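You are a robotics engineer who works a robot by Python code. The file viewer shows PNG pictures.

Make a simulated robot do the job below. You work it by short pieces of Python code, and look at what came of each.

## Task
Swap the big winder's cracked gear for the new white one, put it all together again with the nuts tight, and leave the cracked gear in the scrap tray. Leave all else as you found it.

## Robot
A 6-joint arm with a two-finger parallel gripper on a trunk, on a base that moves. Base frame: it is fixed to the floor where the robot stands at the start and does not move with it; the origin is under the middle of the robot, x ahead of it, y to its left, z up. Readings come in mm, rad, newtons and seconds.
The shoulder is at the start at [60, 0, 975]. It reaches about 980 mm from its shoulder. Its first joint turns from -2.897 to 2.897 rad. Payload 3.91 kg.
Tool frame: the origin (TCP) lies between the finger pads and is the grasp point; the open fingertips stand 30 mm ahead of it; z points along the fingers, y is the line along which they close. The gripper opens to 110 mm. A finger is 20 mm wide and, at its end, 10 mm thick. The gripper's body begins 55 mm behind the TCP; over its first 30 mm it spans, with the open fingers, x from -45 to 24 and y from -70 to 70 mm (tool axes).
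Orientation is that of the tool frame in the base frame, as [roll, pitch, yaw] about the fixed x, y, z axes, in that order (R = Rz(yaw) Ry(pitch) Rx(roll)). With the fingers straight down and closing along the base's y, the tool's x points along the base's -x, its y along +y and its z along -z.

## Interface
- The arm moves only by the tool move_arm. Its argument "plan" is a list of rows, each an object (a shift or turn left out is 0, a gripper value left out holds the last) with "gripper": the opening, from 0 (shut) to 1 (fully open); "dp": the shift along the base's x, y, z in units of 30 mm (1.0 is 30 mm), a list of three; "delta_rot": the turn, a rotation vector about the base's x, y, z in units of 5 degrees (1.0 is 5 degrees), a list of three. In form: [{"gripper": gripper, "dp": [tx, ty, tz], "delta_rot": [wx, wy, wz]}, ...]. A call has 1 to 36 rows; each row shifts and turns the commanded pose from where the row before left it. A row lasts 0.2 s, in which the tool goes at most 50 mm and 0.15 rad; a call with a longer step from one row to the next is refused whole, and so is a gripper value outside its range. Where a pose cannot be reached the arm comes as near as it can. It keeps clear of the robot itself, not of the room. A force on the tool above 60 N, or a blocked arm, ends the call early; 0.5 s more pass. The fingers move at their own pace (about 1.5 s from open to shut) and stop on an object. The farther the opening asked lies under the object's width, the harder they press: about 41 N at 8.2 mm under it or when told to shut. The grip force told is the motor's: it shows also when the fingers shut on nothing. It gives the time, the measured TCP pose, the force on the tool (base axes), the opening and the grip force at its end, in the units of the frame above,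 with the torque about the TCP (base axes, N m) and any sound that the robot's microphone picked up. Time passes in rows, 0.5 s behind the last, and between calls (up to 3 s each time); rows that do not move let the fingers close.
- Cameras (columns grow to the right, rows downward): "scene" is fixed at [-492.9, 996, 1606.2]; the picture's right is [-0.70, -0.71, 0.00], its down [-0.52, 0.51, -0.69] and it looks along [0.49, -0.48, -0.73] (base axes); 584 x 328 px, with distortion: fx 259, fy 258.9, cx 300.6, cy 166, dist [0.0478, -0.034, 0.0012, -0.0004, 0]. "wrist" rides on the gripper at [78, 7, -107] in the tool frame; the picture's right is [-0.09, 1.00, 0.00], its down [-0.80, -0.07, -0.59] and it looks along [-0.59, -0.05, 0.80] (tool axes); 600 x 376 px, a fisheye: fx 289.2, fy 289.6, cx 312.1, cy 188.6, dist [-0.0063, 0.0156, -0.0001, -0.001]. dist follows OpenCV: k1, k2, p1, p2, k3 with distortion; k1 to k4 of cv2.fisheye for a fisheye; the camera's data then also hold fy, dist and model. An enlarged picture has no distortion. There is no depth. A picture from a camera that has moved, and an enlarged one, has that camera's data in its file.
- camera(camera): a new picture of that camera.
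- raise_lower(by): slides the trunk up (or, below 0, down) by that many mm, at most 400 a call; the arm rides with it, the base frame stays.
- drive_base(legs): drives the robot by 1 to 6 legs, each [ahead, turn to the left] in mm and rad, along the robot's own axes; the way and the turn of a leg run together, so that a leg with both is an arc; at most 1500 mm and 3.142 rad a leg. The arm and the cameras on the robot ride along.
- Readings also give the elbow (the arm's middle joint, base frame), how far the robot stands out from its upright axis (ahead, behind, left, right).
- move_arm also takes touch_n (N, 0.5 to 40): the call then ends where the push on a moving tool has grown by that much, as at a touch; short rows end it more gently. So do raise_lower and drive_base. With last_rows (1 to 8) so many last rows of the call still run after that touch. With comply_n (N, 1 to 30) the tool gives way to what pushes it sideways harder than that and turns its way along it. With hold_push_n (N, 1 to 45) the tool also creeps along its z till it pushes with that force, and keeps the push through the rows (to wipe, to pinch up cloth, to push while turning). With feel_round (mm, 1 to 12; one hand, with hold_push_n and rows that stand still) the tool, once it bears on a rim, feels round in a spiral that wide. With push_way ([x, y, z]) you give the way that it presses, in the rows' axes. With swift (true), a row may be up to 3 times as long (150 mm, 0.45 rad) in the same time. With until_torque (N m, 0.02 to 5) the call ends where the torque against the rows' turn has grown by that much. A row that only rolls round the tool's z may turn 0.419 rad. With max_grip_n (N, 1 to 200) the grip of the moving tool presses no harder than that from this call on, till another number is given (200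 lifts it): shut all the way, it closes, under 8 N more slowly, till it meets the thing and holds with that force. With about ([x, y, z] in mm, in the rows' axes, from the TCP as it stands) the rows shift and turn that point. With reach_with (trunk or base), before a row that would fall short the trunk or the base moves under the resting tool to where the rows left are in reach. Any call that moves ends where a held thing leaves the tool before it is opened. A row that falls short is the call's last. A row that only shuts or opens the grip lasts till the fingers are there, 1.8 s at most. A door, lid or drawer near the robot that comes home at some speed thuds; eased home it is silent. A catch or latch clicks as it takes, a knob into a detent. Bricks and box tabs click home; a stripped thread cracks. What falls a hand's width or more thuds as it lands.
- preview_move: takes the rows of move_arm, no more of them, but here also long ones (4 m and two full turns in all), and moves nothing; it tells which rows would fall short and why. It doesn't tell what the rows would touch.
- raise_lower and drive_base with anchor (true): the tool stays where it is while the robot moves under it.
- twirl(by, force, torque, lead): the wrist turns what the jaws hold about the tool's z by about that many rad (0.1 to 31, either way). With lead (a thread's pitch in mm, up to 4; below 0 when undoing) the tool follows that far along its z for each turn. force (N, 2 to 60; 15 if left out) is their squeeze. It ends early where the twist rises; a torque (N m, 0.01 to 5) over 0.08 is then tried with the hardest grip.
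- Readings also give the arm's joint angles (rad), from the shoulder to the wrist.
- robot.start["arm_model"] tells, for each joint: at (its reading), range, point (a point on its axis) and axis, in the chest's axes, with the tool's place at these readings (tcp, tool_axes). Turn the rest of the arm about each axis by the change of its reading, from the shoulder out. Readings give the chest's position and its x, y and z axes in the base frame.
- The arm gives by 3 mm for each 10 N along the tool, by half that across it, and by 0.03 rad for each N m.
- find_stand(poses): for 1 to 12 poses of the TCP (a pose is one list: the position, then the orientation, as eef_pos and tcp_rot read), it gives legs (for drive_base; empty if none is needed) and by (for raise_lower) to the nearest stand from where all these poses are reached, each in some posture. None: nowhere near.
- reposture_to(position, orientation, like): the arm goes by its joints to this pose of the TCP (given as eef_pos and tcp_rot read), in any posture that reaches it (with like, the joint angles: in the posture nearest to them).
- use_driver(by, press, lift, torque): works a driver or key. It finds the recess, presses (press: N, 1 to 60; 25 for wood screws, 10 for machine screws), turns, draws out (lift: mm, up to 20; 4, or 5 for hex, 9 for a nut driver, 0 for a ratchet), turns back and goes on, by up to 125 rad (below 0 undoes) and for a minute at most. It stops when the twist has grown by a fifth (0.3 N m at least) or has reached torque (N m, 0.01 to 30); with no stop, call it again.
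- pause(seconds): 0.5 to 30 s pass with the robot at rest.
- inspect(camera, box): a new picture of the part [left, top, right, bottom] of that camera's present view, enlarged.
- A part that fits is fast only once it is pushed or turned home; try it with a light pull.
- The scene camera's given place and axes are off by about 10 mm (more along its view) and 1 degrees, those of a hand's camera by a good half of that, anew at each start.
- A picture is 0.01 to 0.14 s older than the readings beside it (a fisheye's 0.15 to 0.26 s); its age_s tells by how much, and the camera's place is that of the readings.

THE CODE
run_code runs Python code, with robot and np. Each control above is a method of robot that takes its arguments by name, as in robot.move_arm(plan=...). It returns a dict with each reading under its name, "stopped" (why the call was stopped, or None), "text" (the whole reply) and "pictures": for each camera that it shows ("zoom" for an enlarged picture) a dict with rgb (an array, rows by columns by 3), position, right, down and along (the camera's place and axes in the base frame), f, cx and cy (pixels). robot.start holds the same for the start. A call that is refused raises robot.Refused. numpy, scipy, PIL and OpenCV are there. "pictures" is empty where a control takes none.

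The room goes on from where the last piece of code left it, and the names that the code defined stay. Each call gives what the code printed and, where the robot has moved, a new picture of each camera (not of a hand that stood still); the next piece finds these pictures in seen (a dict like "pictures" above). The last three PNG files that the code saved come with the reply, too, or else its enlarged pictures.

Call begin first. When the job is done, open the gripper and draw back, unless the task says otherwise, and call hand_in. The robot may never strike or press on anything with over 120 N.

Request:
begin()

```text
The code runs in /workdir/runs/start0.
t: 0.0
eef_pos: [435.8, 178.2, 1051.4]
tcp_rot: [3.142, 0.0, 3.141]
contact_force: [-0.2, -0.6, -0.1]
wrist_torque: [0.01, 0.0, -0.02]
grip_width: 109.7
gripper_force: 0.2
joint angles: [-0.443, 0.063, 0.0, 1.925, 0.0, 1.154, 0.443]
elbow: [117.0, 31.9, 1371.3]
trunk travel left (down, up): [-400.0, 210.0]
robot x, y, heading: [0.7, 3.9, 0.005]
stands out: [489.0, 260.0, 263.0, 263.0]
chest position: [-0.6, 0.2, 975.2]
chest axes: [[1.0, 0.0, -0.0001], [0.0, 1.0, 0.0], [0.0001, 0.0, 1.0]]
at 0 s; pictures: scene, wrist
```

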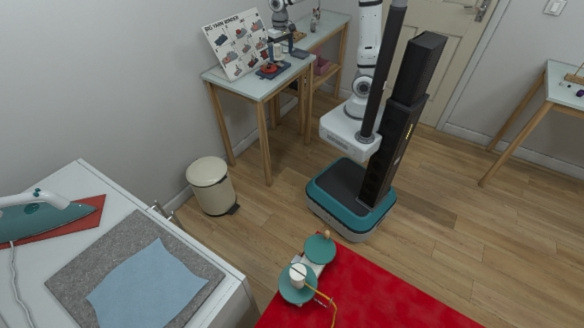

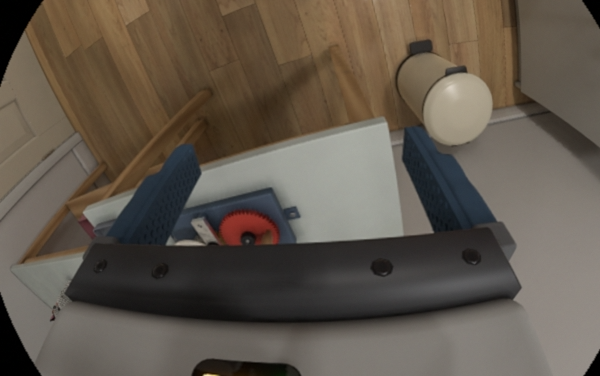

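```python
print(robot.start.keys())
print(robot.start['arm_model'])
for k,v in robot.start['pictures'].items():
    print(k,{a:b for a,b in v.items() if a!='rgb'})
r=robot.inspect(camera='scene',box=[195,0,345,100])
r=robot.inspect(camera='scene',box=[200,5,280,85])
r=robot.inspect(camera='scene',box=[245,25,325,85])
```

```text
dict_keys(['stopped', 'text', 't', 'eef_pos', 'tcp_rot', 'contact_force', 'wrist_torque', 'grip_width', 'gripper_force', 'joint angles', 'elbow', 'trunk travel left (down, up)', 'robot x, y, heading', 'stands out', 'chest position', 'chest axes', 'pictures', 'arm_model'])
{'at': [-0.44419, 0.06283, 0.0, 1.92527, 0.0, 1.15349, 0.44419], 'range': [[-2.86234, 2.86234], [-1.46608, 2.05949], [0.0, 0.0], [0.03491, 2.56563], [-2.86234, 2.86234], [-2.00713, 2.00713], [-3.00197, 3.00197]], 'point': [[59.9, 0.0, -159.8], [59.9, 0.0, 0.2], [66.7, 3.2, 119.9], [116.6, 26.9, 397.0], [228.2, 80.0, 383.6], [435.9, 178.9, 281.7], [435.9, 178.9, 211.7]], 'axis': [[0.0001, 0.0, -1.0], [-0.4297, 0.903, 0.0], [0.0, 0.0, 0.0], [-0.4297, 0.903, 0.0], [0.8255, 0.3928, -0.4052], [-0.4297, 0.903, 0.0], [0.0001, 0.0, -1.0]], 'slides': [False, False, False, False, False, False, False], 'tcp': [435.9, 178.9, 76.7], 'tool_axes': [[-1.0, 0.0, -0.0001], [0.0, 1.0, 0.0], [0.0001, 0.0, -1.0]]}
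scene {'position': array([-492.9,  996. , 1606.2]), 'right': array([-0.7027, -0.7115,  0.    ]), 'down': array([-0.5183,  0.5118, -0.6852]), 'along': array([ 0.4875, -0.4814, -0.7284]), 'f': 259.0, 'cx': 300.6, 'cy': 166.0, 'fy': 258.9, 'dist': array([ 0.0478, -0.034 ,  0.0012, -0.0004,  0.    ]), 'model': 'radial', 'age_s': 0.018}
wrist {'position': array([ 359.5,  185.5, 1157.7]), 'right': array([0.0897, 0.996 , 0.0013]), 'down': array([ 0.8005, -0.0728,  0.5949]), 'along': array([ 0.5926, -0.0524, -0.8038]), 'f': 289.2, 'cx': 312.1, 'cy': 188.6, 'fy': 289.6, 'dist': array([-0.0063,  0.0156, -0.0001, -0.001 ]), 'model': 'fisheye', 'age_s': 0.195}
at 0 s; pictures: 002_zoom.png, 003_zoom.png, 004_zoom.png
```

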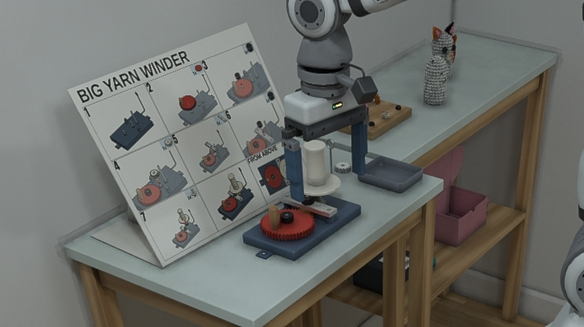

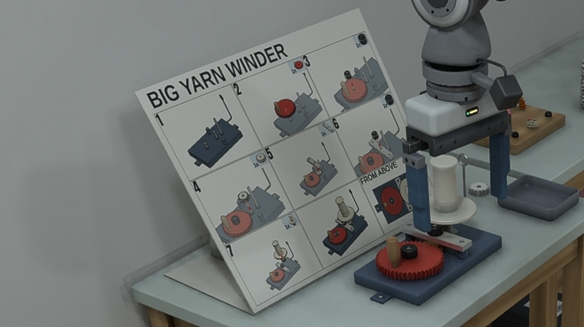

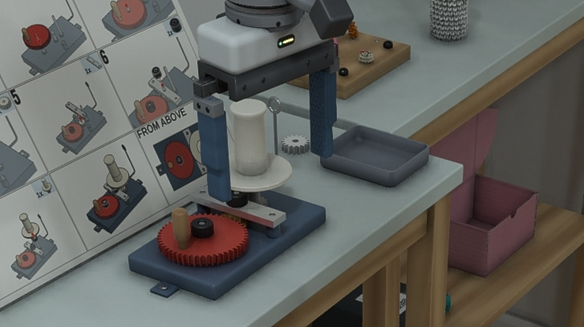

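```python
r=robot.inspect(camera='scene',box=[210,15,275,52])
r=robot.inspect(camera='scene',box=[215,42,280,80])
r=robot.inspect(camera='wrist',box=[130,160,330,280])
print({a:b for a,b in r['pictures']['zoom'].items() if a!='rgb'}, r['pictures']['zoom']['rgb'].shape)
```

```text
{'position': array([ 359.5,  185.5, 1157.7]), 'right': array([0.0897, 0.996 , 0.0013]), 'down': array([ 0.8005, -0.0728,  0.5949]), 'along': array([ 0.5926, -0.0524, -0.8038]), 'f': 728.7, 'cx': 552.9, 'cy': 203.1, 'age_s': 0.195} (600, 600, 3)
at 0 s; pictures: 005_zoom.png, 006_zoom.png, 007_zoom.png
```

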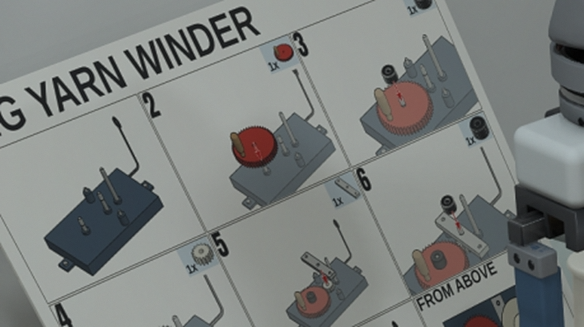

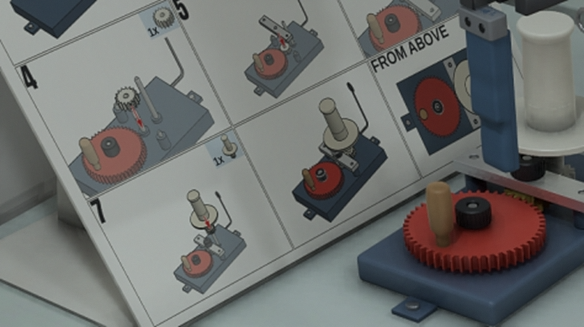

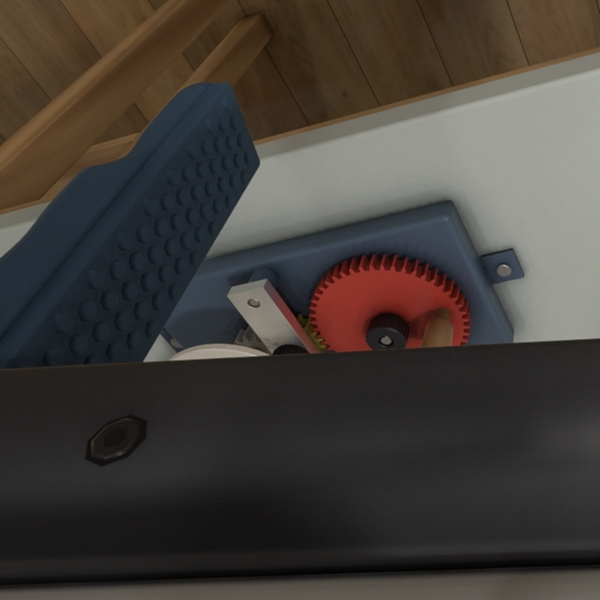

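```python
import cv2, numpy as np
from scipy.spatial.transform import Rotation as Rot
from PIL import Image, ImageDraw
np.set_printoptions(precision=3,suppress=True,linewidth=160)
def ray(cam,u,v):
    f=cam['f']; fy=cam.get('fy',f); K=np.array([[f,0,cam['cx']],[0,fy,cam['cy']],[0,0,1.]])
    m=cam.get('model')
    p=np.array([[[u,v]]],float)
    if m=='fisheye':
        xd=(u-cam['cx'])/f; yd=(v-cam['cy'])/fy; td=np.hypot(xd,yd); k=cam['dist']; t=td
        for _ in range(30):
            t=td/(1+k[0]*t**2+k[1]*t**4+k[2]*t**6+k[3]*t**8)
        s=np.sin(t)/td if td>1e-9 else 1
        d=np.array([xd*s,yd*s,np.cos(t)])
    elif m=='radial':
        q=cv2.undistortPoints(p,K,np.array(cam['dist']))[0,0]; d=np.array([q[0],q[1],1])
    else:
        d=np.array([(u-cam['cx'])/f,(v-cam['cy'])/fy,1])
    w=d[0]*np.array(cam['right'])+d[1]*np.array(cam['down'])+d[2]*np.array(cam['along'])
    return np.array(cam['position'],float), w/np.linalg.norm(w)
def proj(cam,P):
    d=np.array(P,float)-cam['position']; x,y,z=d@cam['right'],d@cam['down'],d@cam['along']
    f=cam['f']; fy=cam.get('fy',f); m=cam.get('model')
    if m=='fisheye':
        r=np.hypot(x,y); t=np.arctan2(r,z); k=cam['dist']; td=t*(1+k[0]*t**2+k[1]*t**4+k[2]*t**6+k[3]*t**8)
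        return np.array([cam['cx']+f*td*x/r,cam['cy']+fy*td*y/r])
    if m=='radial':
        K=np.array([[f,0,cam['cx']],[0,fy,cam['cy']],[0,0,1.]])
        return cv2.projectPoints(np.array([[x,y,z]]),np.zeros(3),np.zeros(3),K,np.array(cam['dist']))[0][0,0]
    return np.array([cam['cx']+f*x/z,cam['cy']+fy*y/z])
def tri(obs):
    A=np.zeros((3,3)); b=np.zeros(3); rs=[]
    for cam,u,v in obs:
        o,d=ray(cam,u,v); M=np.eye(3)-np.outer(d,d); A+=M; b+=M@o; rs.append((o,d))
    P=np.linalg.solve(A,b)
    return P,np.array([np.linalg.norm(np.cross(P-o,d)) for o,d in rs])
def atz(cam,u,v,z):
    o,d=ray(cam,u,v); return o+d*(z-o[2])/d[2]
Z={}
def zoom(cam,box,name=None):
    r=robot.inspect(camera=cam,box=[int(round(b)) for b in box]); c=r['pictures']['zoom']
    if name: Z[name]=c
    return c
a=zoom('scene',[245,25,325,85]); b=r['pictures']['zoom']
print({k:v for k,v in a.items() if k!='rgb'})
print('red nut',tri([(a,203,222),(b,386,341)]))
print('bar end',tri([(a,271,212),(b,253,303)]))
print('tab screw',tri([(a,163,289),(b,504,270)]))
S=robot.start['pictures']['scene']; W=robot.start['pictures']['wrist']
print('table corner',tri([(S,259,99),(W,386,120)]))
```

```text
{'position': array([-492.9,  996. , 1606.2]), 'right': array([-0.703, -0.712,  0.   ]), 'down': array([-0.518,  0.512, -0.685]), 'along': array([ 0.487, -0.481, -0.728]), 'f': 1432.4, 'cx': 377.5, 'cy': 772.9, 'age_s': 0.018}
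red nut (array([680.358,  73.332, 878.44 ]), array([23.291, 23.291]))
bar end (array([606.387,  36.631, 911.031]), array([22.311, 22.311]))
tab screw (array([677.06 , 139.05 , 826.947]), array([22.629, 22.629]))
table corner (array([526.618, 280.912, 819.832]), array([20.212, 20.212]))
at 0 s; pictures: 008_zoom.png
```

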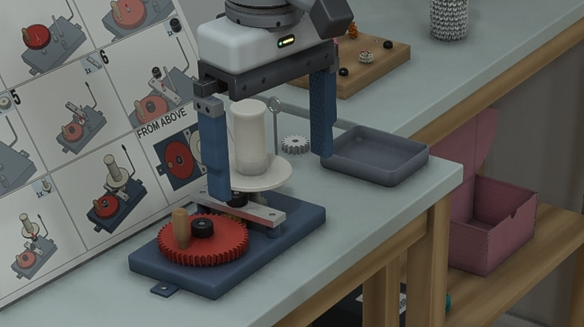

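```python
last=dict(robot.start)
def keep(r):
    global last
    last=r; return r
def P(): return np.array(last['eef_pos'],float)
def RM(): return Rot.from_euler('xyz',last['tcp_rot']).as_matrix()
def show(r=None):
    r=r or last
    print('t',r['t'],'pos',r['eef_pos'],'rot',r['tcp_rot'],'F',r['contact_force'],'T',r['wrist_torque'],'w',r['grip_width'],'gf',r['gripper_force'],'stop',r['stopped'])
RD=np.array([[-1.,0,0],[0,1,0],[0,0,-1]])
def Rdown(yaw_deg=0,tilt_deg=0):
    # yaw about base z; tilt>0 leans fingers forward (to the local +x)
    return Rot.from_euler('z',yaw_deg,degrees=True).as_matrix()@Rot.from_euler('y',-tilt_deg,degrees=True).as_matrix()@RD
def rows_to(pos=None,R=None,g=None,step=40,rstep=0.12,p0=None,R0=None):
    p0=P() if p0 is None else np.array(p0,float); R0=RM() if R0 is None else R0
    dp=np.zeros(3) if pos is None else np.array(pos,float)-p0
    rv=np.zeros(3) if R is None else Rot.from_matrix(R@R0.T).as_rotvec()
    n=max(1,int(np.ceil(max(np.linalg.norm(dp)/step,np.linalg.norm(rv)/rstep))))
    rows=[]
    for i in range(n):
        row={'dp':(dp/n/30).tolist(),'delta_rot':(np.degrees(rv)/n/5).tolist()}
        if g is not None: row['gripper']=g
        rows.append(row)
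    return rows
def go(pos=None,R=None,g=None,step=40,rstep=0.12,quiet=False,**kw):
    rows=rows_to(pos,R,g,step,rstep)
    while rows:
        r=keep(robot.move_arm(plan=rows[:36],**kw)); rows=rows[36:]
        if r['stopped']: break
    if not quiet: show()
    return r
r=go([436,178,1160])
r=go([540,40,1160],Rdown(0))
print(r['text'])
```

```text
t 1.1 pos [436.0, 178.3, 1160.5] rot [3.142, 0.002, 3.141] F [-0.2, 0.1, 0.7] T [-0.03, 0.03, 0.0] w 109.7 gf 0.1 stop None
t 2.6 pos [540.4, 40.0, 1159.3] rot [3.14, -0.002, 3.141] F [-0.4, 0.0, 0.3] T [0.0, -0.03, -0.02] w 109.7 gf 0.2 stop None
t: 2.6
eef_pos: [540.4, 40.0, 1159.3]
tcp_rot: [3.14, -0.002, 3.141]
contact_force: [-0.4, 0.0, 0.3]
wrist_torque: [0.0, -0.03, -0.02]
grip_width: 109.7
gripper_force: 0.2
joint angles: [-0.082, 0.183, 0.0, 1.484, 0.002, 1.477, 0.082]
elbow: [171.1, 8.4, 1360.1]
joints allow a turn about the tool's z of: [2.793, -2.967]
trunk travel left (down, up): [-400.0, 210.0]
robot x, y, heading: [0.7, 3.9, 0.005]
stands out: [585.0, 260.0, 263.0, 263.0]
chest position: [-1.0, 0.4, 975.3]
chest axes: [[1.0, 0.0, 0.0003], [0.0, 1.0, -0.0002], [-0.0003, 0.0002, 1.0]]
at 3 s; pictures: scene, wrist
```

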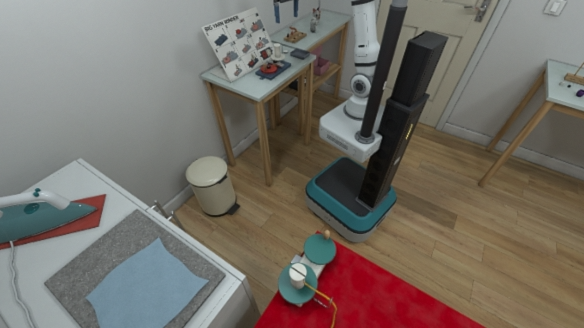

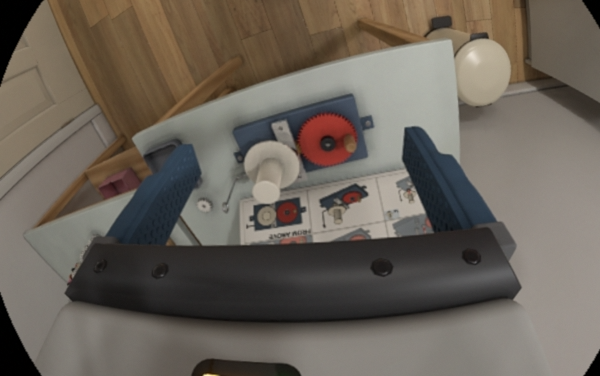

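```python
W1=seen['wrist']
zoom('wrist',[220,80,390,230],'a1')
zoom('wrist',[120,110,260,240],'a2')
zoom('scene',[240,30,320,85],'s1')
```

```text
at 3 s; pictures: 012_zoom.png, 013_zoom.png, 014_zoom.png
```

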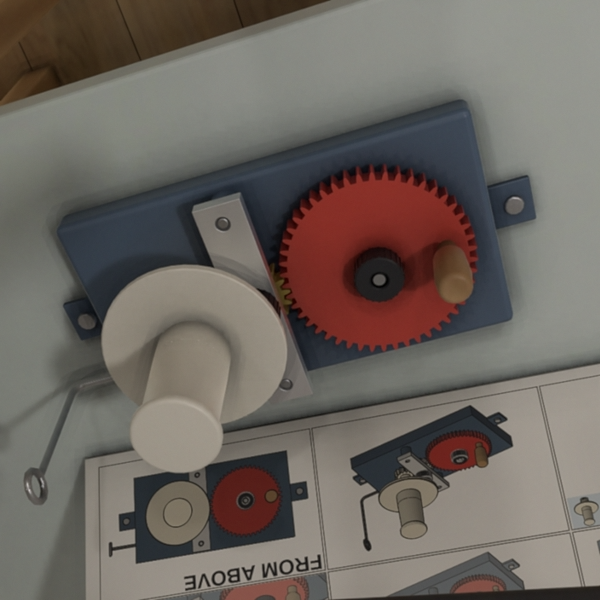

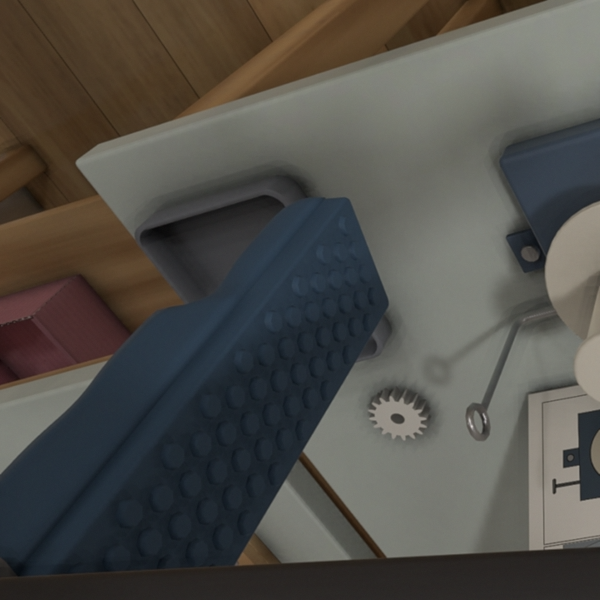

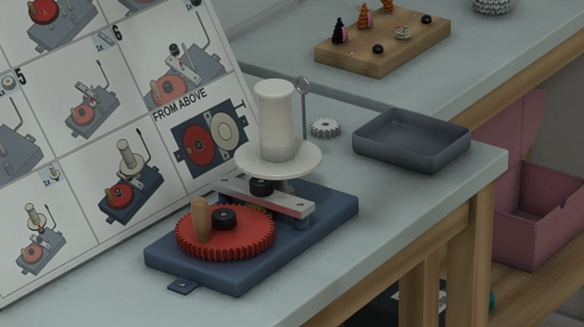

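```python
r=go([560,110,1160],Rdown(0,35))
W2=r['pictures']['wrist']
Image.fromarray(np.rot90(W2['rgb'],2)).resize((1200,752),Image.LANCZOS).save('w.png')
```

```text
t 4.2 pos [558.8, 111.8, 1161.1] rot [-3.141, 0.614, 3.138] F [-0.4, 0.7, 0.2] T [-0.01, 0.0, 0.03] w 109.7 gf 0.1 stop None
Traceback (most recent call last):
  File "code6", line 2, in <module>
    W2=r['pictures']['wrist']
       ~~~~~~~~~~~~~^^^^^^^^^
KeyError: 'wrist'
at 4 s; pictures: scene, wrist
```

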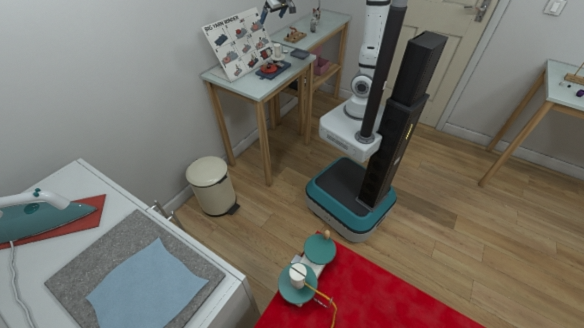

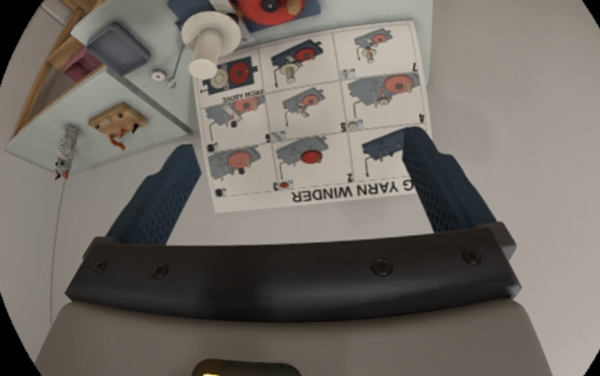

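```python
W2=seen['wrist']
def up(c,s=1):
    im=Image.fromarray(np.rot90(c['rgb'],2))
    return im.resize((int(im.width*s),int(im.height*s)),Image.LANCZOS) if s!=1 else im
def mosaic(ims,name,cols=2):
    w=max(i.width for i in ims); h=max(i.height for i in ims); rows=(len(ims)+cols-1)//cols
    M=Image.new('RGB',(w*cols,h*rows))
    for k,i in enumerate(ims): M.paste(i,((k%cols)*w,(k//cols)*h))
    M.save(name)
bs=[[345,110,425,190],[268,120,348,200],[200,125,280,205],[345,55,425,135],[262,68,342,148],[195,75,275,155],[335,10,415,90],[258,20,338,100],[190,30,270,110]]
ims=[up(zoom('wrist',b)) for b in bs]
mosaic(ims[0:3],'m1.png',3); mosaic(ims[3:6],'m2.png',3); mosaic(ims[6:9],'m3.png',3)
```

```text
at 4 s; pictures: m1.png, m2.png, m3.png
```

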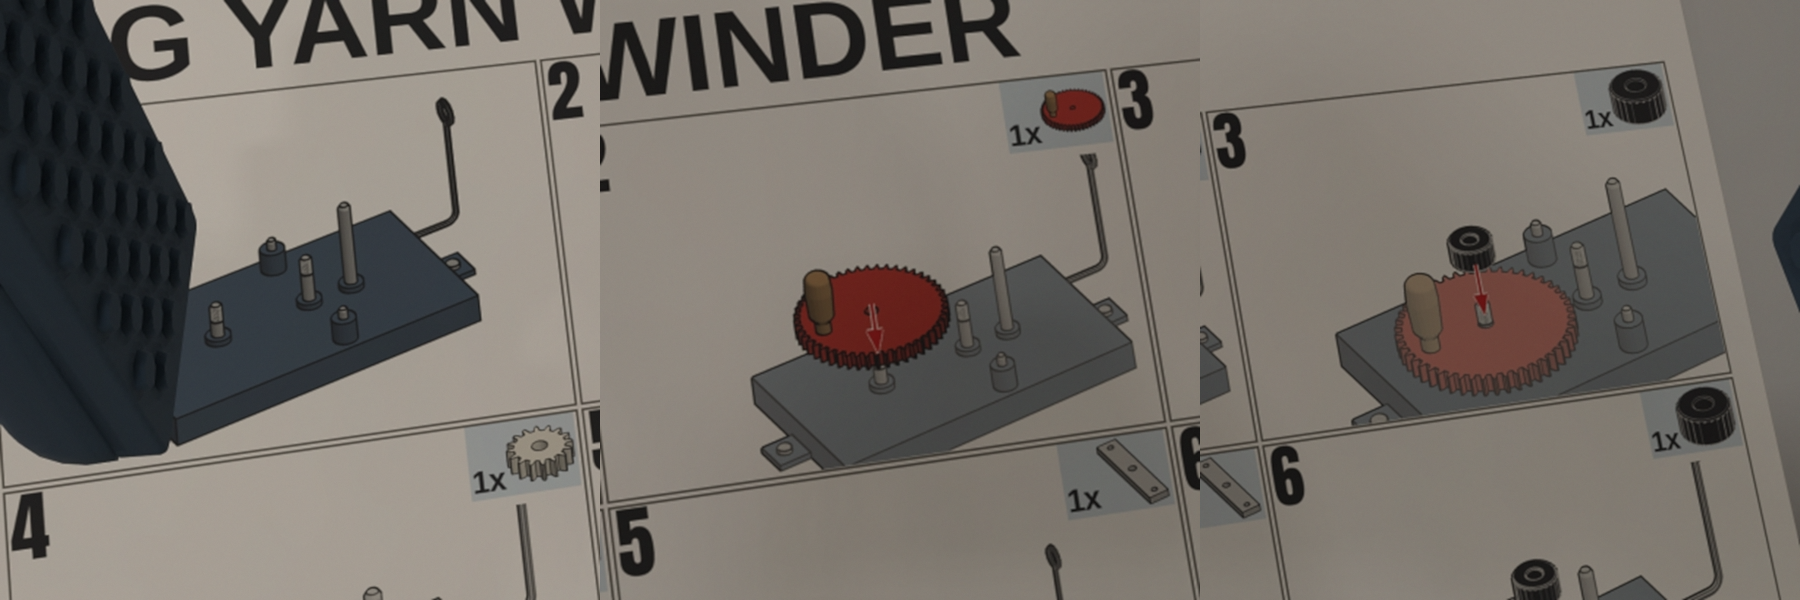

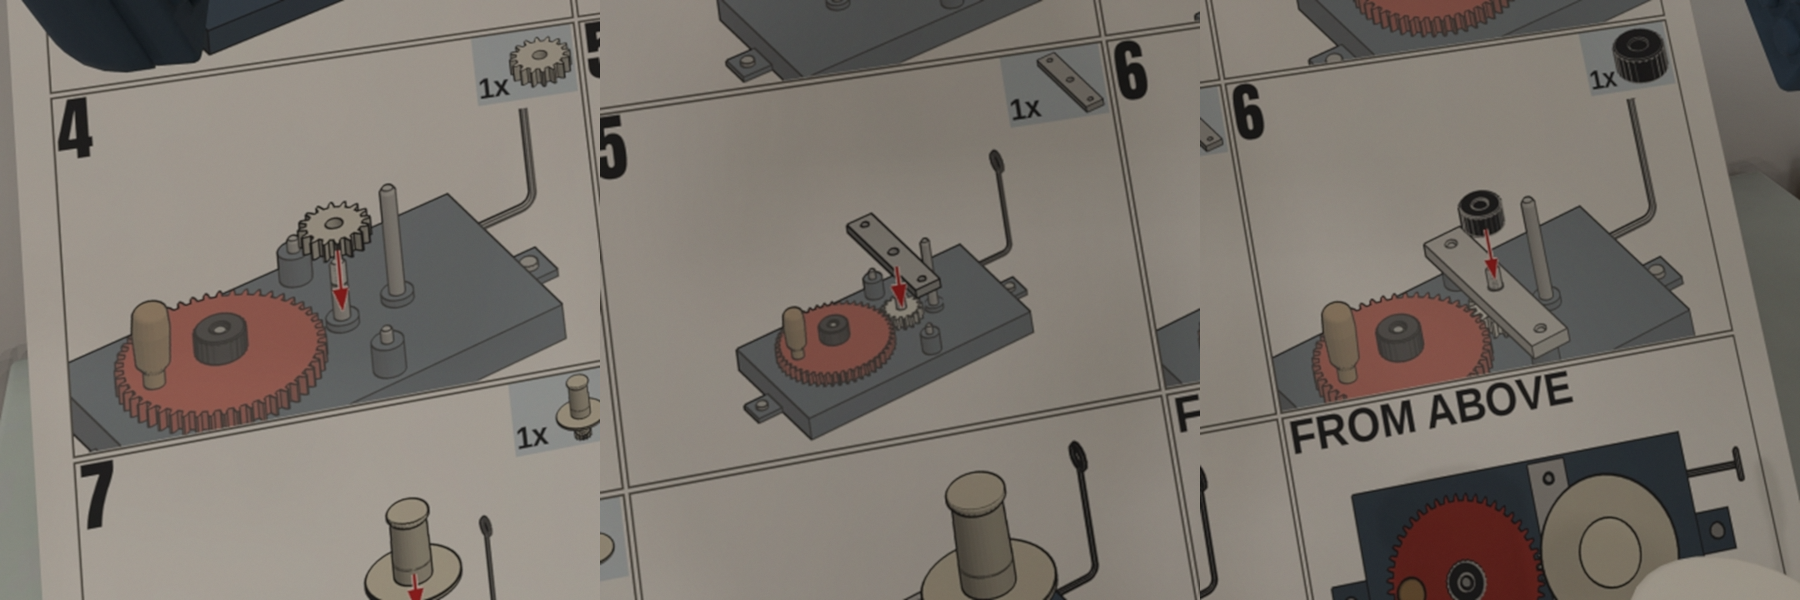

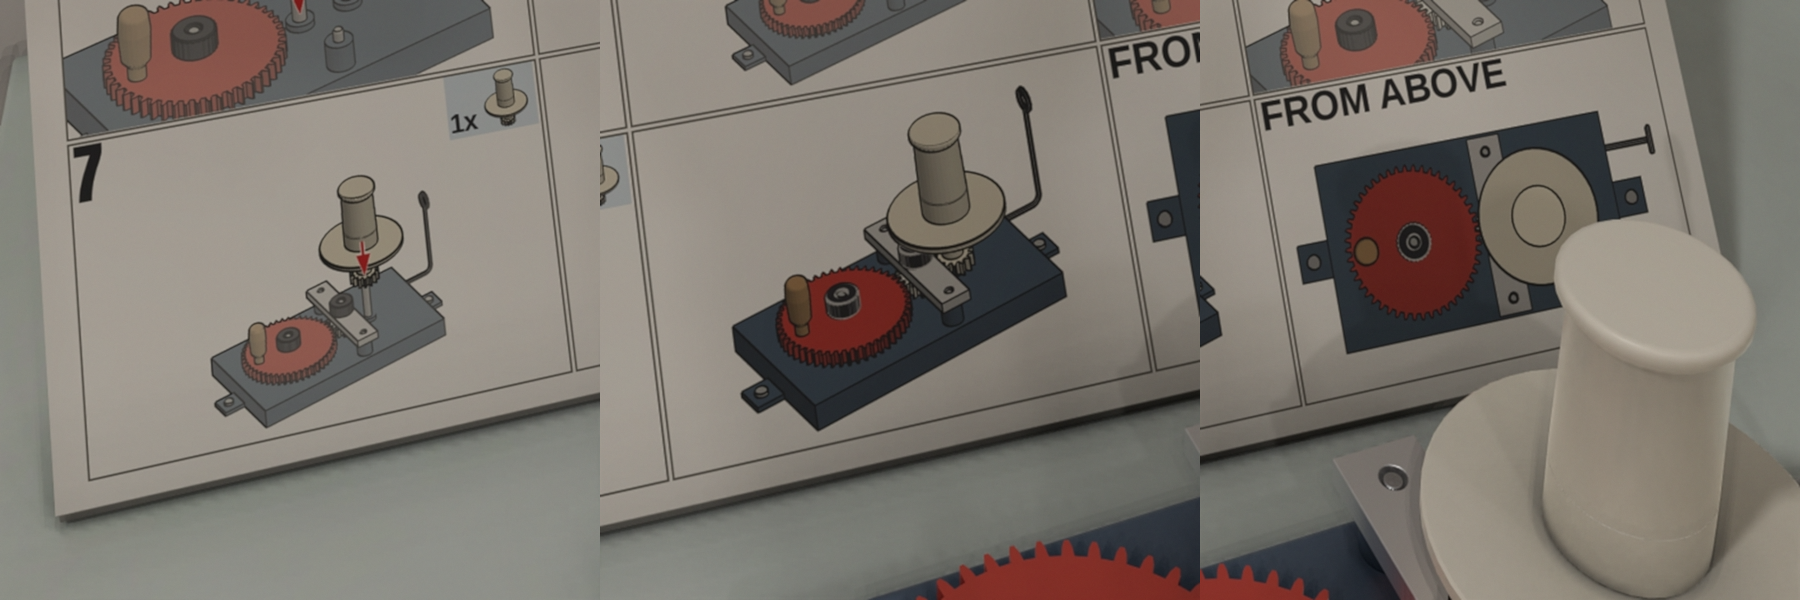

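```python
a1=Z['a1']; a2=Z['a2']
print('red nut',tri([(a1,380,281),(b,386,341)]))
print('bar end',tri([(a1,223,224),(b,253,303)]))
print('tab screw',tri([(a1,514,206),(b,504,270)]))
print('table corner',tri([(W1,452,41),(W,386,120)]))
c9=zoom('wrist',[190,30,270,110]); 
print('spool top',tri([(a1,177,436),(c9,599-455,599-290)]))
print('bar far pin',tri([(a1,286,384),(c9,599-193,599-478)]))
print('gear',tri([(a2,398,419),(W2,158,75)]))
print('eye',tri([(a2,478,421),(W2,171,83)]))
for n,(u,v) in dict(bl=(414,21),tl=(440,195),tr=(215,212)).items():
    print(n,ray(W2,u,v))
print('board br',tri([(W1,239,200),(W2,189,67)]))
```

```text
red nut (array([680.907,  55.431, 851.16 ]), array([0.689, 0.689]))
bar end (array([646.455, -17.546, 846.528]), array([0.527, 0.527]))
tab screw (array([665.917, 127.335, 810.239]), array([0.349, 0.349]))
table corner (array([519.006, 274.473, 799.643]), array([2.362, 2.362]))
spool top (array([711.875, -41.922, 924.967]), array([0.889, 0.889]))
bar far pin (array([754.299,   0.165, 826.686]), array([0.291, 0.291]))
gear (array([ 855.815, -241.897,  766.799]), array([1.068, 1.068]))
eye (array([ 766.701, -131.766,  886.136]), array([0.361, 0.361]))
bl (array([ 434.1,  117.9, 1203.5]), array([ 0.594,  0.319, -0.738]))
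tl (array([ 434.1,  117.9, 1203.5]), array([ 0.894,  0.376, -0.246]))
tr (array([ 434.1,  117.9, 1203.5]), array([ 0.891, -0.385, -0.239]))
board br (array([ 812.551, -133.347,  808.346]), array([0.299, 0.299]))
at 4 s; pictures: 026_zoom.png
```

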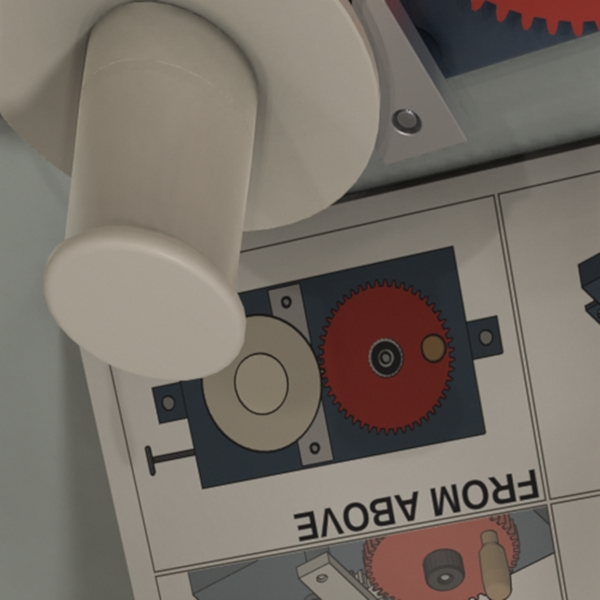

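```python
views=[]
def pose(): return (P().copy(),RM().copy())
def snap():
    r=robot.camera(camera='wrist'); return r['pictures']['wrist']
def zoom_at(Pw,size,cam=None):
    cam=cam or snap()
    u,v=proj(cam,Pw)
    l=int(np.clip(round(u-size/2),0,600-size)); t=int(np.clip(round(v-size/2),0,376-size))
    return zoom('wrist',[l,t,l+size,t+size])
T0=np.array([690,15,840.])
for yaw,z,ah in [(12,1080,60),(-35,1080,50),(-80,1080,50),(55,1080,50),(100,1080,40),(12,1150,120),(12,1070,0)]:
    c,s=np.cos(np.radians(yaw)),np.sin(np.radians(yaw))
    pos=[T0[0]-ah*c,T0[1]-ah*s,z]
    go(pos,Rdown(yaw))
    keep(robot.pause(seconds=0.6))
    f=snap(); zz=zoom_at(T0,190,f)
    views.append(dict(pose=pose(),full=f,zoom=zz))
mosaic([Image.fromarray(v['zoom']['rgb']) for v in views[:4]],'m1.png',2)
mosaic([Image.fromarray(v['zoom']['rgb']) for v in views[4:]],'m2.png',2)
for v in views:
    p,R=v['pose']; c=v['full']
    print(R.T@(c['position']-p),R.T@c['right'],R.T@c['along'])
```

```text
t 5.8 pos [633.2, -0.3, 1080.9] rot [3.135, 0.0, -2.927] F [0.5, 0.5, 0.7] T [0.01, -0.01, -0.03] w 109.7 gf 0.1 stop None
t 8.2 pos [649.5, 43.6, 1078.6] rot [-3.136, -0.005, 2.531] F [-0.2, 0.2, -0.4] T [-0.03, 0.0, 0.01] w 109.7 gf 0.0 stop None
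t 10.6 pos [682.1, 64.3, 1079.1] rot [-3.141, 0.008, 1.743] F [0.3, 0.0, 0.3] T [0.02, 0.01, 0.01] w 109.7 gf 0.0 stop None
t 15.8 pos [661.3, -24.8, 1080.6] rot [3.141, -0.004, -2.187] F [0.1, 0.1, -0.5] T [-0.04, -0.02, 0.01] w 109.7 gf 0.1 stop None
t 18.2 pos [697.8, -24.3, 1080.0] rot [3.14, 0.002, -1.393] F [0.1, 0.8, 0.1] T [0.0, -0.02, 0.0] w 109.7 gf 0.1 stop None
t 22.0 pos [571.7, -9.6, 1149.1] rot [-3.14, -0.006, -2.935] F [1.0, 0.4, -0.1] T [0.02, -0.02, 0.0] w 109.7 gf 0.1 stop None
t 23.9 pos [691.4, 14.9, 1071.5] rot [-3.138, -0.006, -2.935] F [-0.7, -0.6, 0.2] T [-0.02, -0.01, 0.0] w 109.7 gf 0.1 stop None
[  76.325    6.764 -106.87 ] [-0.089  0.996  0.001] [-0.593 -0.054  0.804]
[  77.256    6.942 -107.971] [-0.088  0.996  0.001] [-0.594 -0.053  0.803]
[  77.181    7.419 -108.124] [-0.089  0.996  0.001] [-0.592 -0.054  0.804]
[  77.992    6.205 -106.385] [-0.086  0.996 -0.   ] [-0.593 -0.051  0.804]
[  78.69     5.959 -108.127] [-0.087  0.996 -0.001] [-0.591 -0.051  0.805]
[  75.958    6.166 -105.956] [-0.087  0.996 -0.001] [-0.592 -0.052  0.804]
[  76.517    6.787 -106.306] [-0.086  0.996  0.   ] [-0.593 -0.052  0.804]
at 24 s; pictures: scene, wrist, m1.png, m2.png
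```

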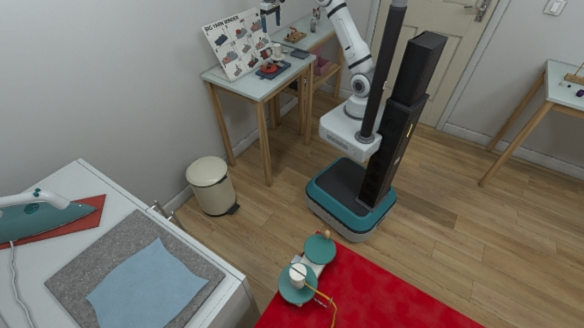

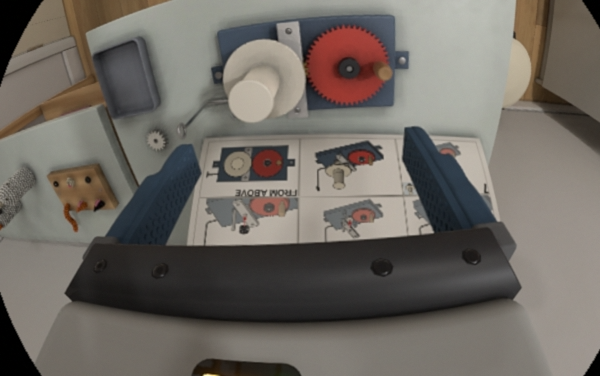

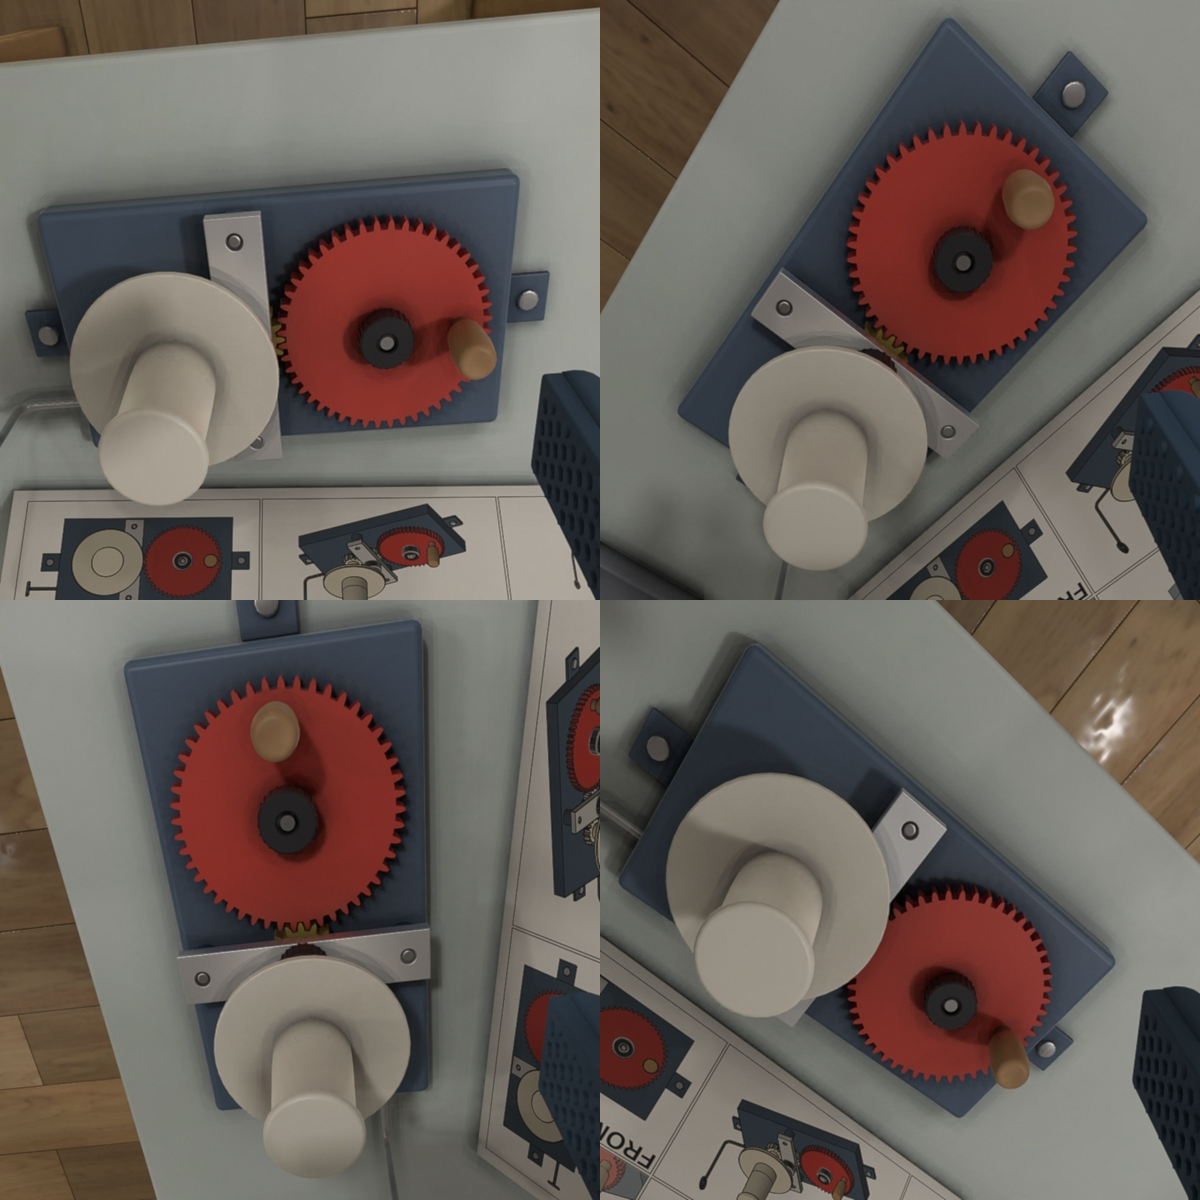

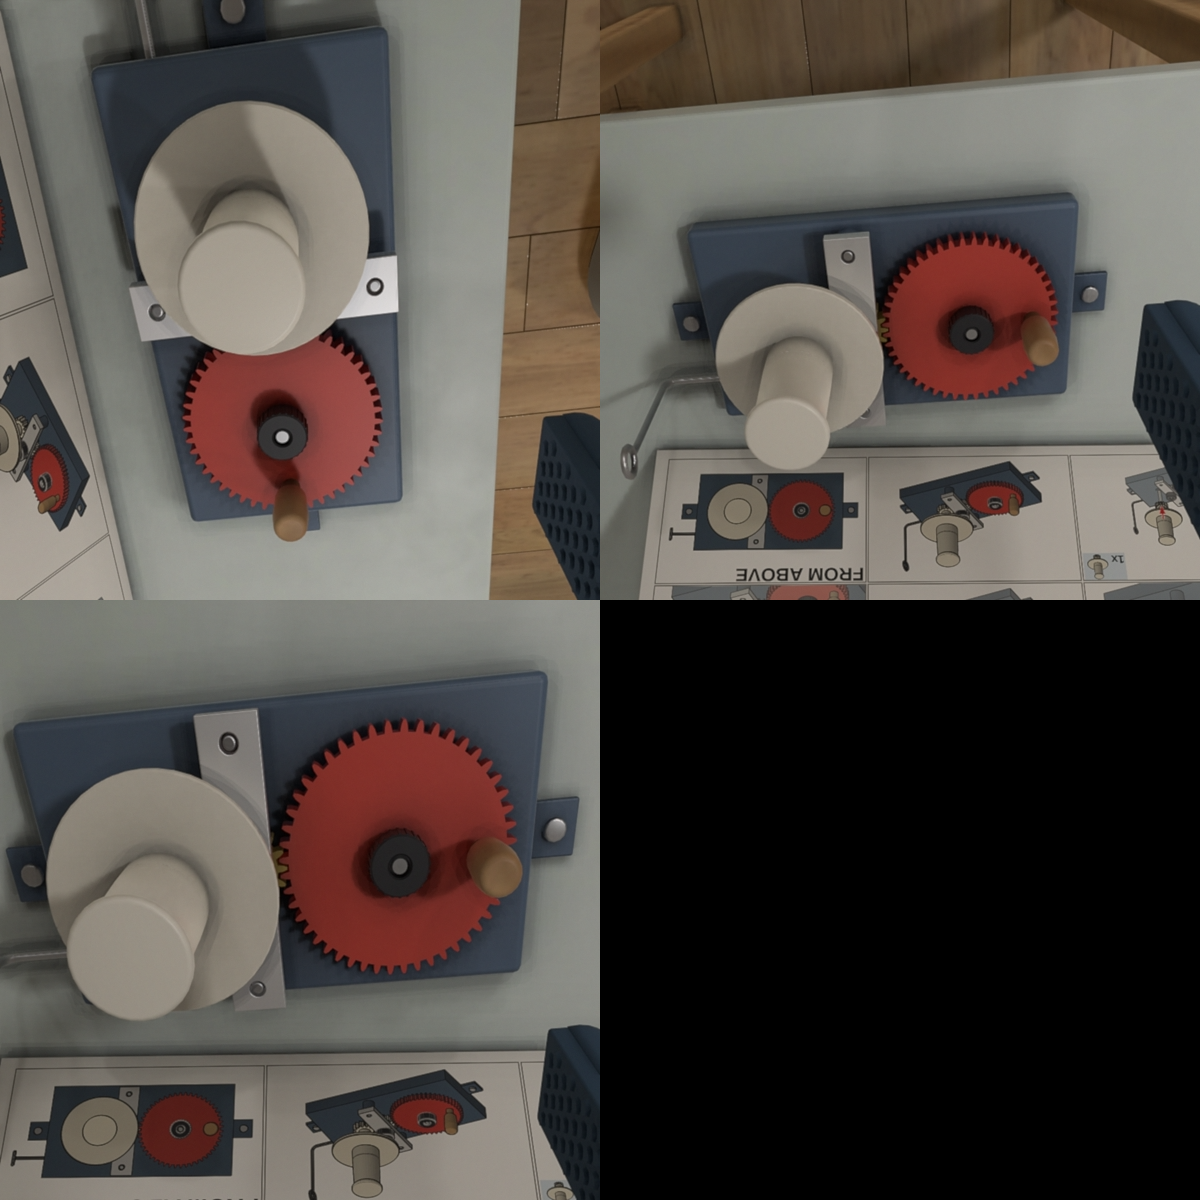

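```python
from scipy.optimize import least_squares
picks=[
dict(A=(387,343.5),B=(234.5,242),C=(257,442),D=(528.5,299),E=(48,335.5),G=(181.5,561)),
dict(A=(963.5,262.5),B=(784,307.5),C=(948,431.5),D=(1073,94),G=(988,567)),
dict(A=(287.5,823),B=(202.5,979),C=(408,956)),
dict(A=(951,1006),B=(909.5,830),D=(1046.5,1049),E=(658,748),G=(624,1048)),
dict(A=(282.5,437),B=(375,287),C=(157,312),E=(232,9)),
dict(A=(972,334),B=(848,256.5),D=(1090,294.5),E=(691,324.5),G=(801,510)),
dict(A=(400,866),B=(229,743),C=(258,988.5),D=(555,829.5),E=(32,875),G=(180,1129))]
OBS=[]
for v,pk in zip(views,picks):
    for n,(u,w) in pk.items(): OBS.append((n,v['zoom'],u%600,w%600))
OBS+= [('A',a1,380,281),('B',a1,223,224),('C',a1,286,384),('D',a1,514,206),('E',a1,87,321),('G',a1,246,499.5),('A',b,386,341),('B',b,253,303),('D',b,504,270),('C',c9,406,121),('G',c9,386,357)]
def camR(c):
    M=np.array([c['right'],c['down'],c['along']],float).T
    U,_,Vt=np.linalg.svd(M); return U@Vt
def fix(c,x=None):
    x=CAL if x is None else x
    M=camR(c); d=dict(c)
    d['position']=np.array(c['position'])+M@x[:3]
    M2=M@Rot.from_rotvec(x[3:6]).as_matrix()
    d['right'],d['down'],d['along']=M2[:,0],M2[:,1],M2[:,2]
    return d
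def ba(OBS,verbose=True):
    names=sorted({o[0] for o in OBS})
    P0=np.array([tri([(c,u,v) for n,c,u,v in OBS if n==m])[0] for m in names])
    def res(x):
        Ps=dict(zip(names,x[6:].reshape(-1,3))); out=[]
        for n,c,u,v in OBS:
            cc=fix(c,x[:6]); out+=list((proj(cc,Ps[n])-[u,v])*np.linalg.norm(Ps[n]-cc['position'])/cc['f'])
        return np.array(out+list(x[:3]/6*0.5)+list(x[3:6]/0.012*0.5))
    s=least_squares(res,np.r_[np.zeros(6),P0.ravel()],x_scale=np.r_[1,1,1,.003,.003,.003,np.ones(P0.size)])
    cov=np.linalg.inv(s.jac.T@s.jac)*np.mean(s.fun**2)
    if verbose:
        print('cal',s.x[:3],np.degrees(s.x[3:6]),'rms',np.sqrt(np.mean(s.fun[:-6]**2)),'sd',np.sqrt(np.diag(cov))[:3],np.degrees(np.sqrt(np.diag(cov))[3:6]))
        for i,n in enumerate(names): print(n,s.x[6+3*i:9+3*i],np.sqrt(np.diag(cov))[6+3*i:9+3*i])
    return s,dict(zip(names,s.x[6:].reshape(-1,3)))
s,PT=ba(OBS); CAL=s.x[:6]
for (n,c,u,v),e in zip(OBS,s.fun[:-6].reshape(-1,2)): print(n,e,end='; ')
```

```text
cal [7.38  3.094 6.064] [-0.045 -0.037 -0.538] rms 0.42155014180686873 sd [0.476 0.495 0.492] [0.085 0.065 0.05 ]
A [687.093  62.277 849.927] [0.18  0.159 0.809]
B [653.453 -10.469 845.963] [0.176 0.156 0.796]
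C [747.367   9.502 846.01 ] [0.271 0.174 0.843]
D [671.658 133.754 808.672] [0.262 0.25  0.895]
E [ 722.367 -100.57   807.407] [0.296 0.298 1.285]
G [826.562 -22.469 846.462] [0.635 0.234 1.109]
A [ 0.005 -0.548]; B [-0.088 -0.53 ]; C [-0.384 -0.448]; D [-0.403 -0.024]; E [ 0.242 -0.236]; G [ 0.726 -0.622]; A [0.238 0.298]; B [0.499 0.16 ]; C [0.075 0.055]; D [0.249 0.289]; G [-0.338 -0.155]; A [ 0.348 -0.204]; B [ 0.441 -0.059]; C [ 0.454 -0.07 ]; A [0.134 0.309]; B [0.251 0.431]; D [0.344 0.676]; E [-0.164  0.555]; G [-0.213  0.211]; A [-0.086  0.396]; B [-0.029  0.209]; C [0.335 0.239]; E [0.355 0.203]; A [-0.797 -0.158]; B [-0.933 -0.612]; D [-0.638 -0.482]; E [-1.214 -0.755]; G [-0.816  0.253]; A [-0.164 -0.183]; B [-0.379 -0.238]; C [-0.522 -0.202]; D [-0.128 -0.163]; E [-0.49   0.547]; G [0.005 0.01 ]; A [ 0.521 -0.199]; B [0.876 0.114]; C [0.558 0.266]; D [ 1.022 -0.009]; E [0.902 0.027]; G [0.453 0.378]; A [-0.385  0.072]; B [-0.281  0.223]; D [-0.438 -0.18 ]; C [0.02  0.054]; G [-0.078 -0.037];
at 24 s; pictures: none, as the robot has not moved
```

```python
mp=np.mean([v['pose'][1].T@(v['full']['position']-v['pose'][0]) for v in views],0)
mR=Rot.from_matrix([v['pose'][1].T@camR(v['full']) for v in views]).mean().as_matrix()
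print(mp,mR)
def from_tool(c,ps,w=1.0):
    p,R=ps; d=dict(c); d['position']=(1-w)*np.array(c['position'])+w*(p+R@mp)
    M0=camR(c); M=R@mR; M=Rot.from_rotvec(w*Rot.from_matrix(M@M0.T).as_rotvec()).as_matrix()@M0
    d['right'],d['down'],d['along']=M[:,0],M[:,1],M[:,2]; return d
for w in (0,0.5,1):
    O=[]
    for v,pk in zip(views,picks):
        for n,(u,y) in pk.items(): O.append((n,from_tool(v['zoom'],v['pose'],w),u%600,y%600))
    print('w',w); ba(O)
for v in views: print(v['full']['position']-v['zoom']['position'], v['pose'][0], v['full']['position']-(v['pose'][0]+v['pose'][1]@mp), np.degrees(Rot.from_matrix(camR(v['full'])@(v['pose'][1]@mR).T).as_rotvec()))
for i in range(3):
    r=robot.pause(seconds=0.5); c=snap(); print(r['eef_pos'],r['tcp_rot'],r['joint angles'],c['position'],c['along'])
```

```text
[  77.131    6.606 -107.106] [[-0.087 -0.801 -0.592]
 [ 0.996 -0.07  -0.052]
 [ 0.    -0.595  0.804]]
w 0
cal [10.195  5.559  4.108] [ 0.03  -0.407 -0.825] rms 0.33156009724217755 sd [0.766 2.476 3.257] [0.111 0.087 0.175]
A [687.047  62.147 853.745] [0.19  0.179 4.14 ]
B [653.613 -10.353 850.294] [0.182 0.165 4.143]
C [747.216   9.804 850.212] [0.257 0.222 4.151]
D [671.895 133.507 810.882] [0.345 0.434 4.24 ]
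E [ 722.543 -100.38   811.86 ] [0.345 0.388 4.299]
G [826.587 -22.246 850.171] [0.7   0.399 4.254]
w 0.5
cal [8.626 5.51  3.386] [-0.025 -0.261 -0.34 ] rms 0.2584811825660215 sd [0.593 1.918 2.528] [0.086 0.067 0.136]
A [686.956  62.467 854.761] [0.148 0.139 3.21 ]
B [653.11   -9.776 850.942] [0.142 0.129 3.214]
C [746.699   9.823 851.066] [0.2   0.173 3.218]
D [672.153 134.167 812.376] [0.269 0.339 3.291]
E [721.054 -99.811 812.957] [0.268 0.3   3.338]
G [826.284 -22.774 850.314] [0.547 0.309 3.308]
w 1
cal [7.045 5.839 2.116] [-0.083 -0.113  0.149] rms 0.3350577535989232 sd [0.725 2.349 3.101] [0.106 0.082 0.167]
A [686.867  62.785 856.497] [0.183 0.172 3.933]
B [652.614  -9.189 852.307] [0.175 0.158 3.94 ]
C [746.174   9.843 852.646] [0.246 0.212 3.942]
D [672.413 134.803 814.642] [0.331 0.419 4.036]
E [719.574 -99.227 814.751] [0.329 0.366 4.096]
G [825.947 -23.29  851.204] [0.676 0.379 4.064]
[0. 0. 0.] [ 632.1    1.  1080.3] [ 0.753  0.328 -0.235] [-0.048 -0.046 -0.096]
[0. 0. 0.] [ 649.4   43.2 1078.7] [0.096 0.348 0.865] [-0.092 -0.043 -0.017]
[0. 0. 0.] [ 682.1   64.1 1079.1] [0.788 0.196 1.02 ] [ 0.032  0.028 -0.092]
[0. 0. 0.] [ 661.4  -24.8 1080.6] [-0.173 -0.936 -0.717] [0.02  0.022 0.068]
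[0. 0. 0.] [ 697.5  -24.2 1079.9] [ 0.913 -1.423  1.016] [-0.107  0.042  0.048]
[0. 0. 0.] [ 571.9   -9.7 1149.1] [ 1.233 -0.19  -1.156] [0.045 0.015 0.014]
[0. 0. 0.] [ 691.6   15.  1071.2] [ 0.561  0.301 -0.803] [-0.003 -0.013  0.077]
[691.4, 15.0, 1071.2] [-3.14, -0.003, -2.932] [-0.024, 0.609, 0.0, 1.077, -0.003, 1.457, -0.183] [ 615.6    6.2 1177.9] [ 0.588  0.069 -0.806]
[691.5, 15.0, 1071.2] [-3.14, -0.003, -2.932] [-0.024, 0.609, 0.0, 1.077, -0.003, 1.457, -0.183] [ 615.6    6.2 1177.9] [ 0.588  0.069 -0.806]
[691.5, 15.0, 1071.2] [-3.14, -0.005, -2.932] [-0.024, 0.609, 0.0, 1.077, -0.003, 1.457, -0.183] [ 615.6    6.2 1177.9] [ 0.588  0.069 -0.806]
at 26 s; pictures: scene, wrist
```

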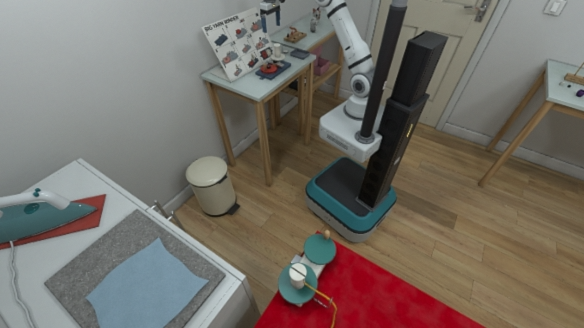

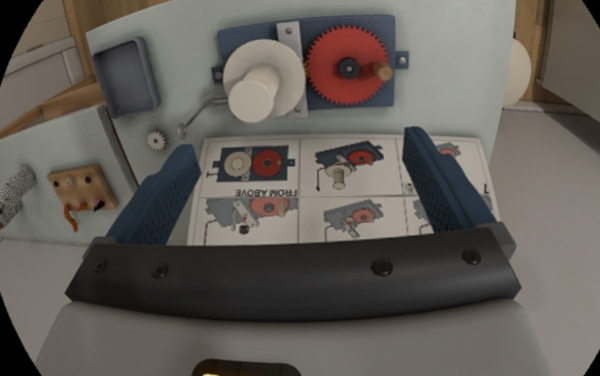

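```python
def view(T,size):
    keep(robot.pause(seconds=0.5))
    f=snap(); zz=zoom_at(T,size,fix(f))
    v=dict(pose=pose(),full=f,zoom=zz); v['c']=from_tool(zz,v['pose'],0.5); v['cf']=from_tool(f,v['pose'],0.5)
    views.append(v); return v
for v in views:
    v['c']=from_tool(v['zoom'],v['pose'],0.5); v['cf']=from_tool(v['full'],v['pose'],0.5)
go([560,-20,1040],Rdown(12,20))
go([550,-25,930],Rdown(12,45))
v=view([700,0,860],230)
Image.fromarray(v['zoom']['rgb']).save('m1.png')
```

```text
t 27.3 pos [560.0, -17.9, 1039.6] rot [-3.139, 0.357, -2.934] F [0.7, 0.3, -0.1] T [-0.01, -0.02, 0.02] w 109.7 gf 0.0 stop None
t 28.9 pos [548.2, -27.7, 927.7] rot [-3.139, 0.782, -2.924] F [-0.1, 0.4, -0.5] T [0.0, -0.04, -0.03] w 109.7 gf 0.1 stop None
at 29 s; pictures: scene, wrist, m1.png
```

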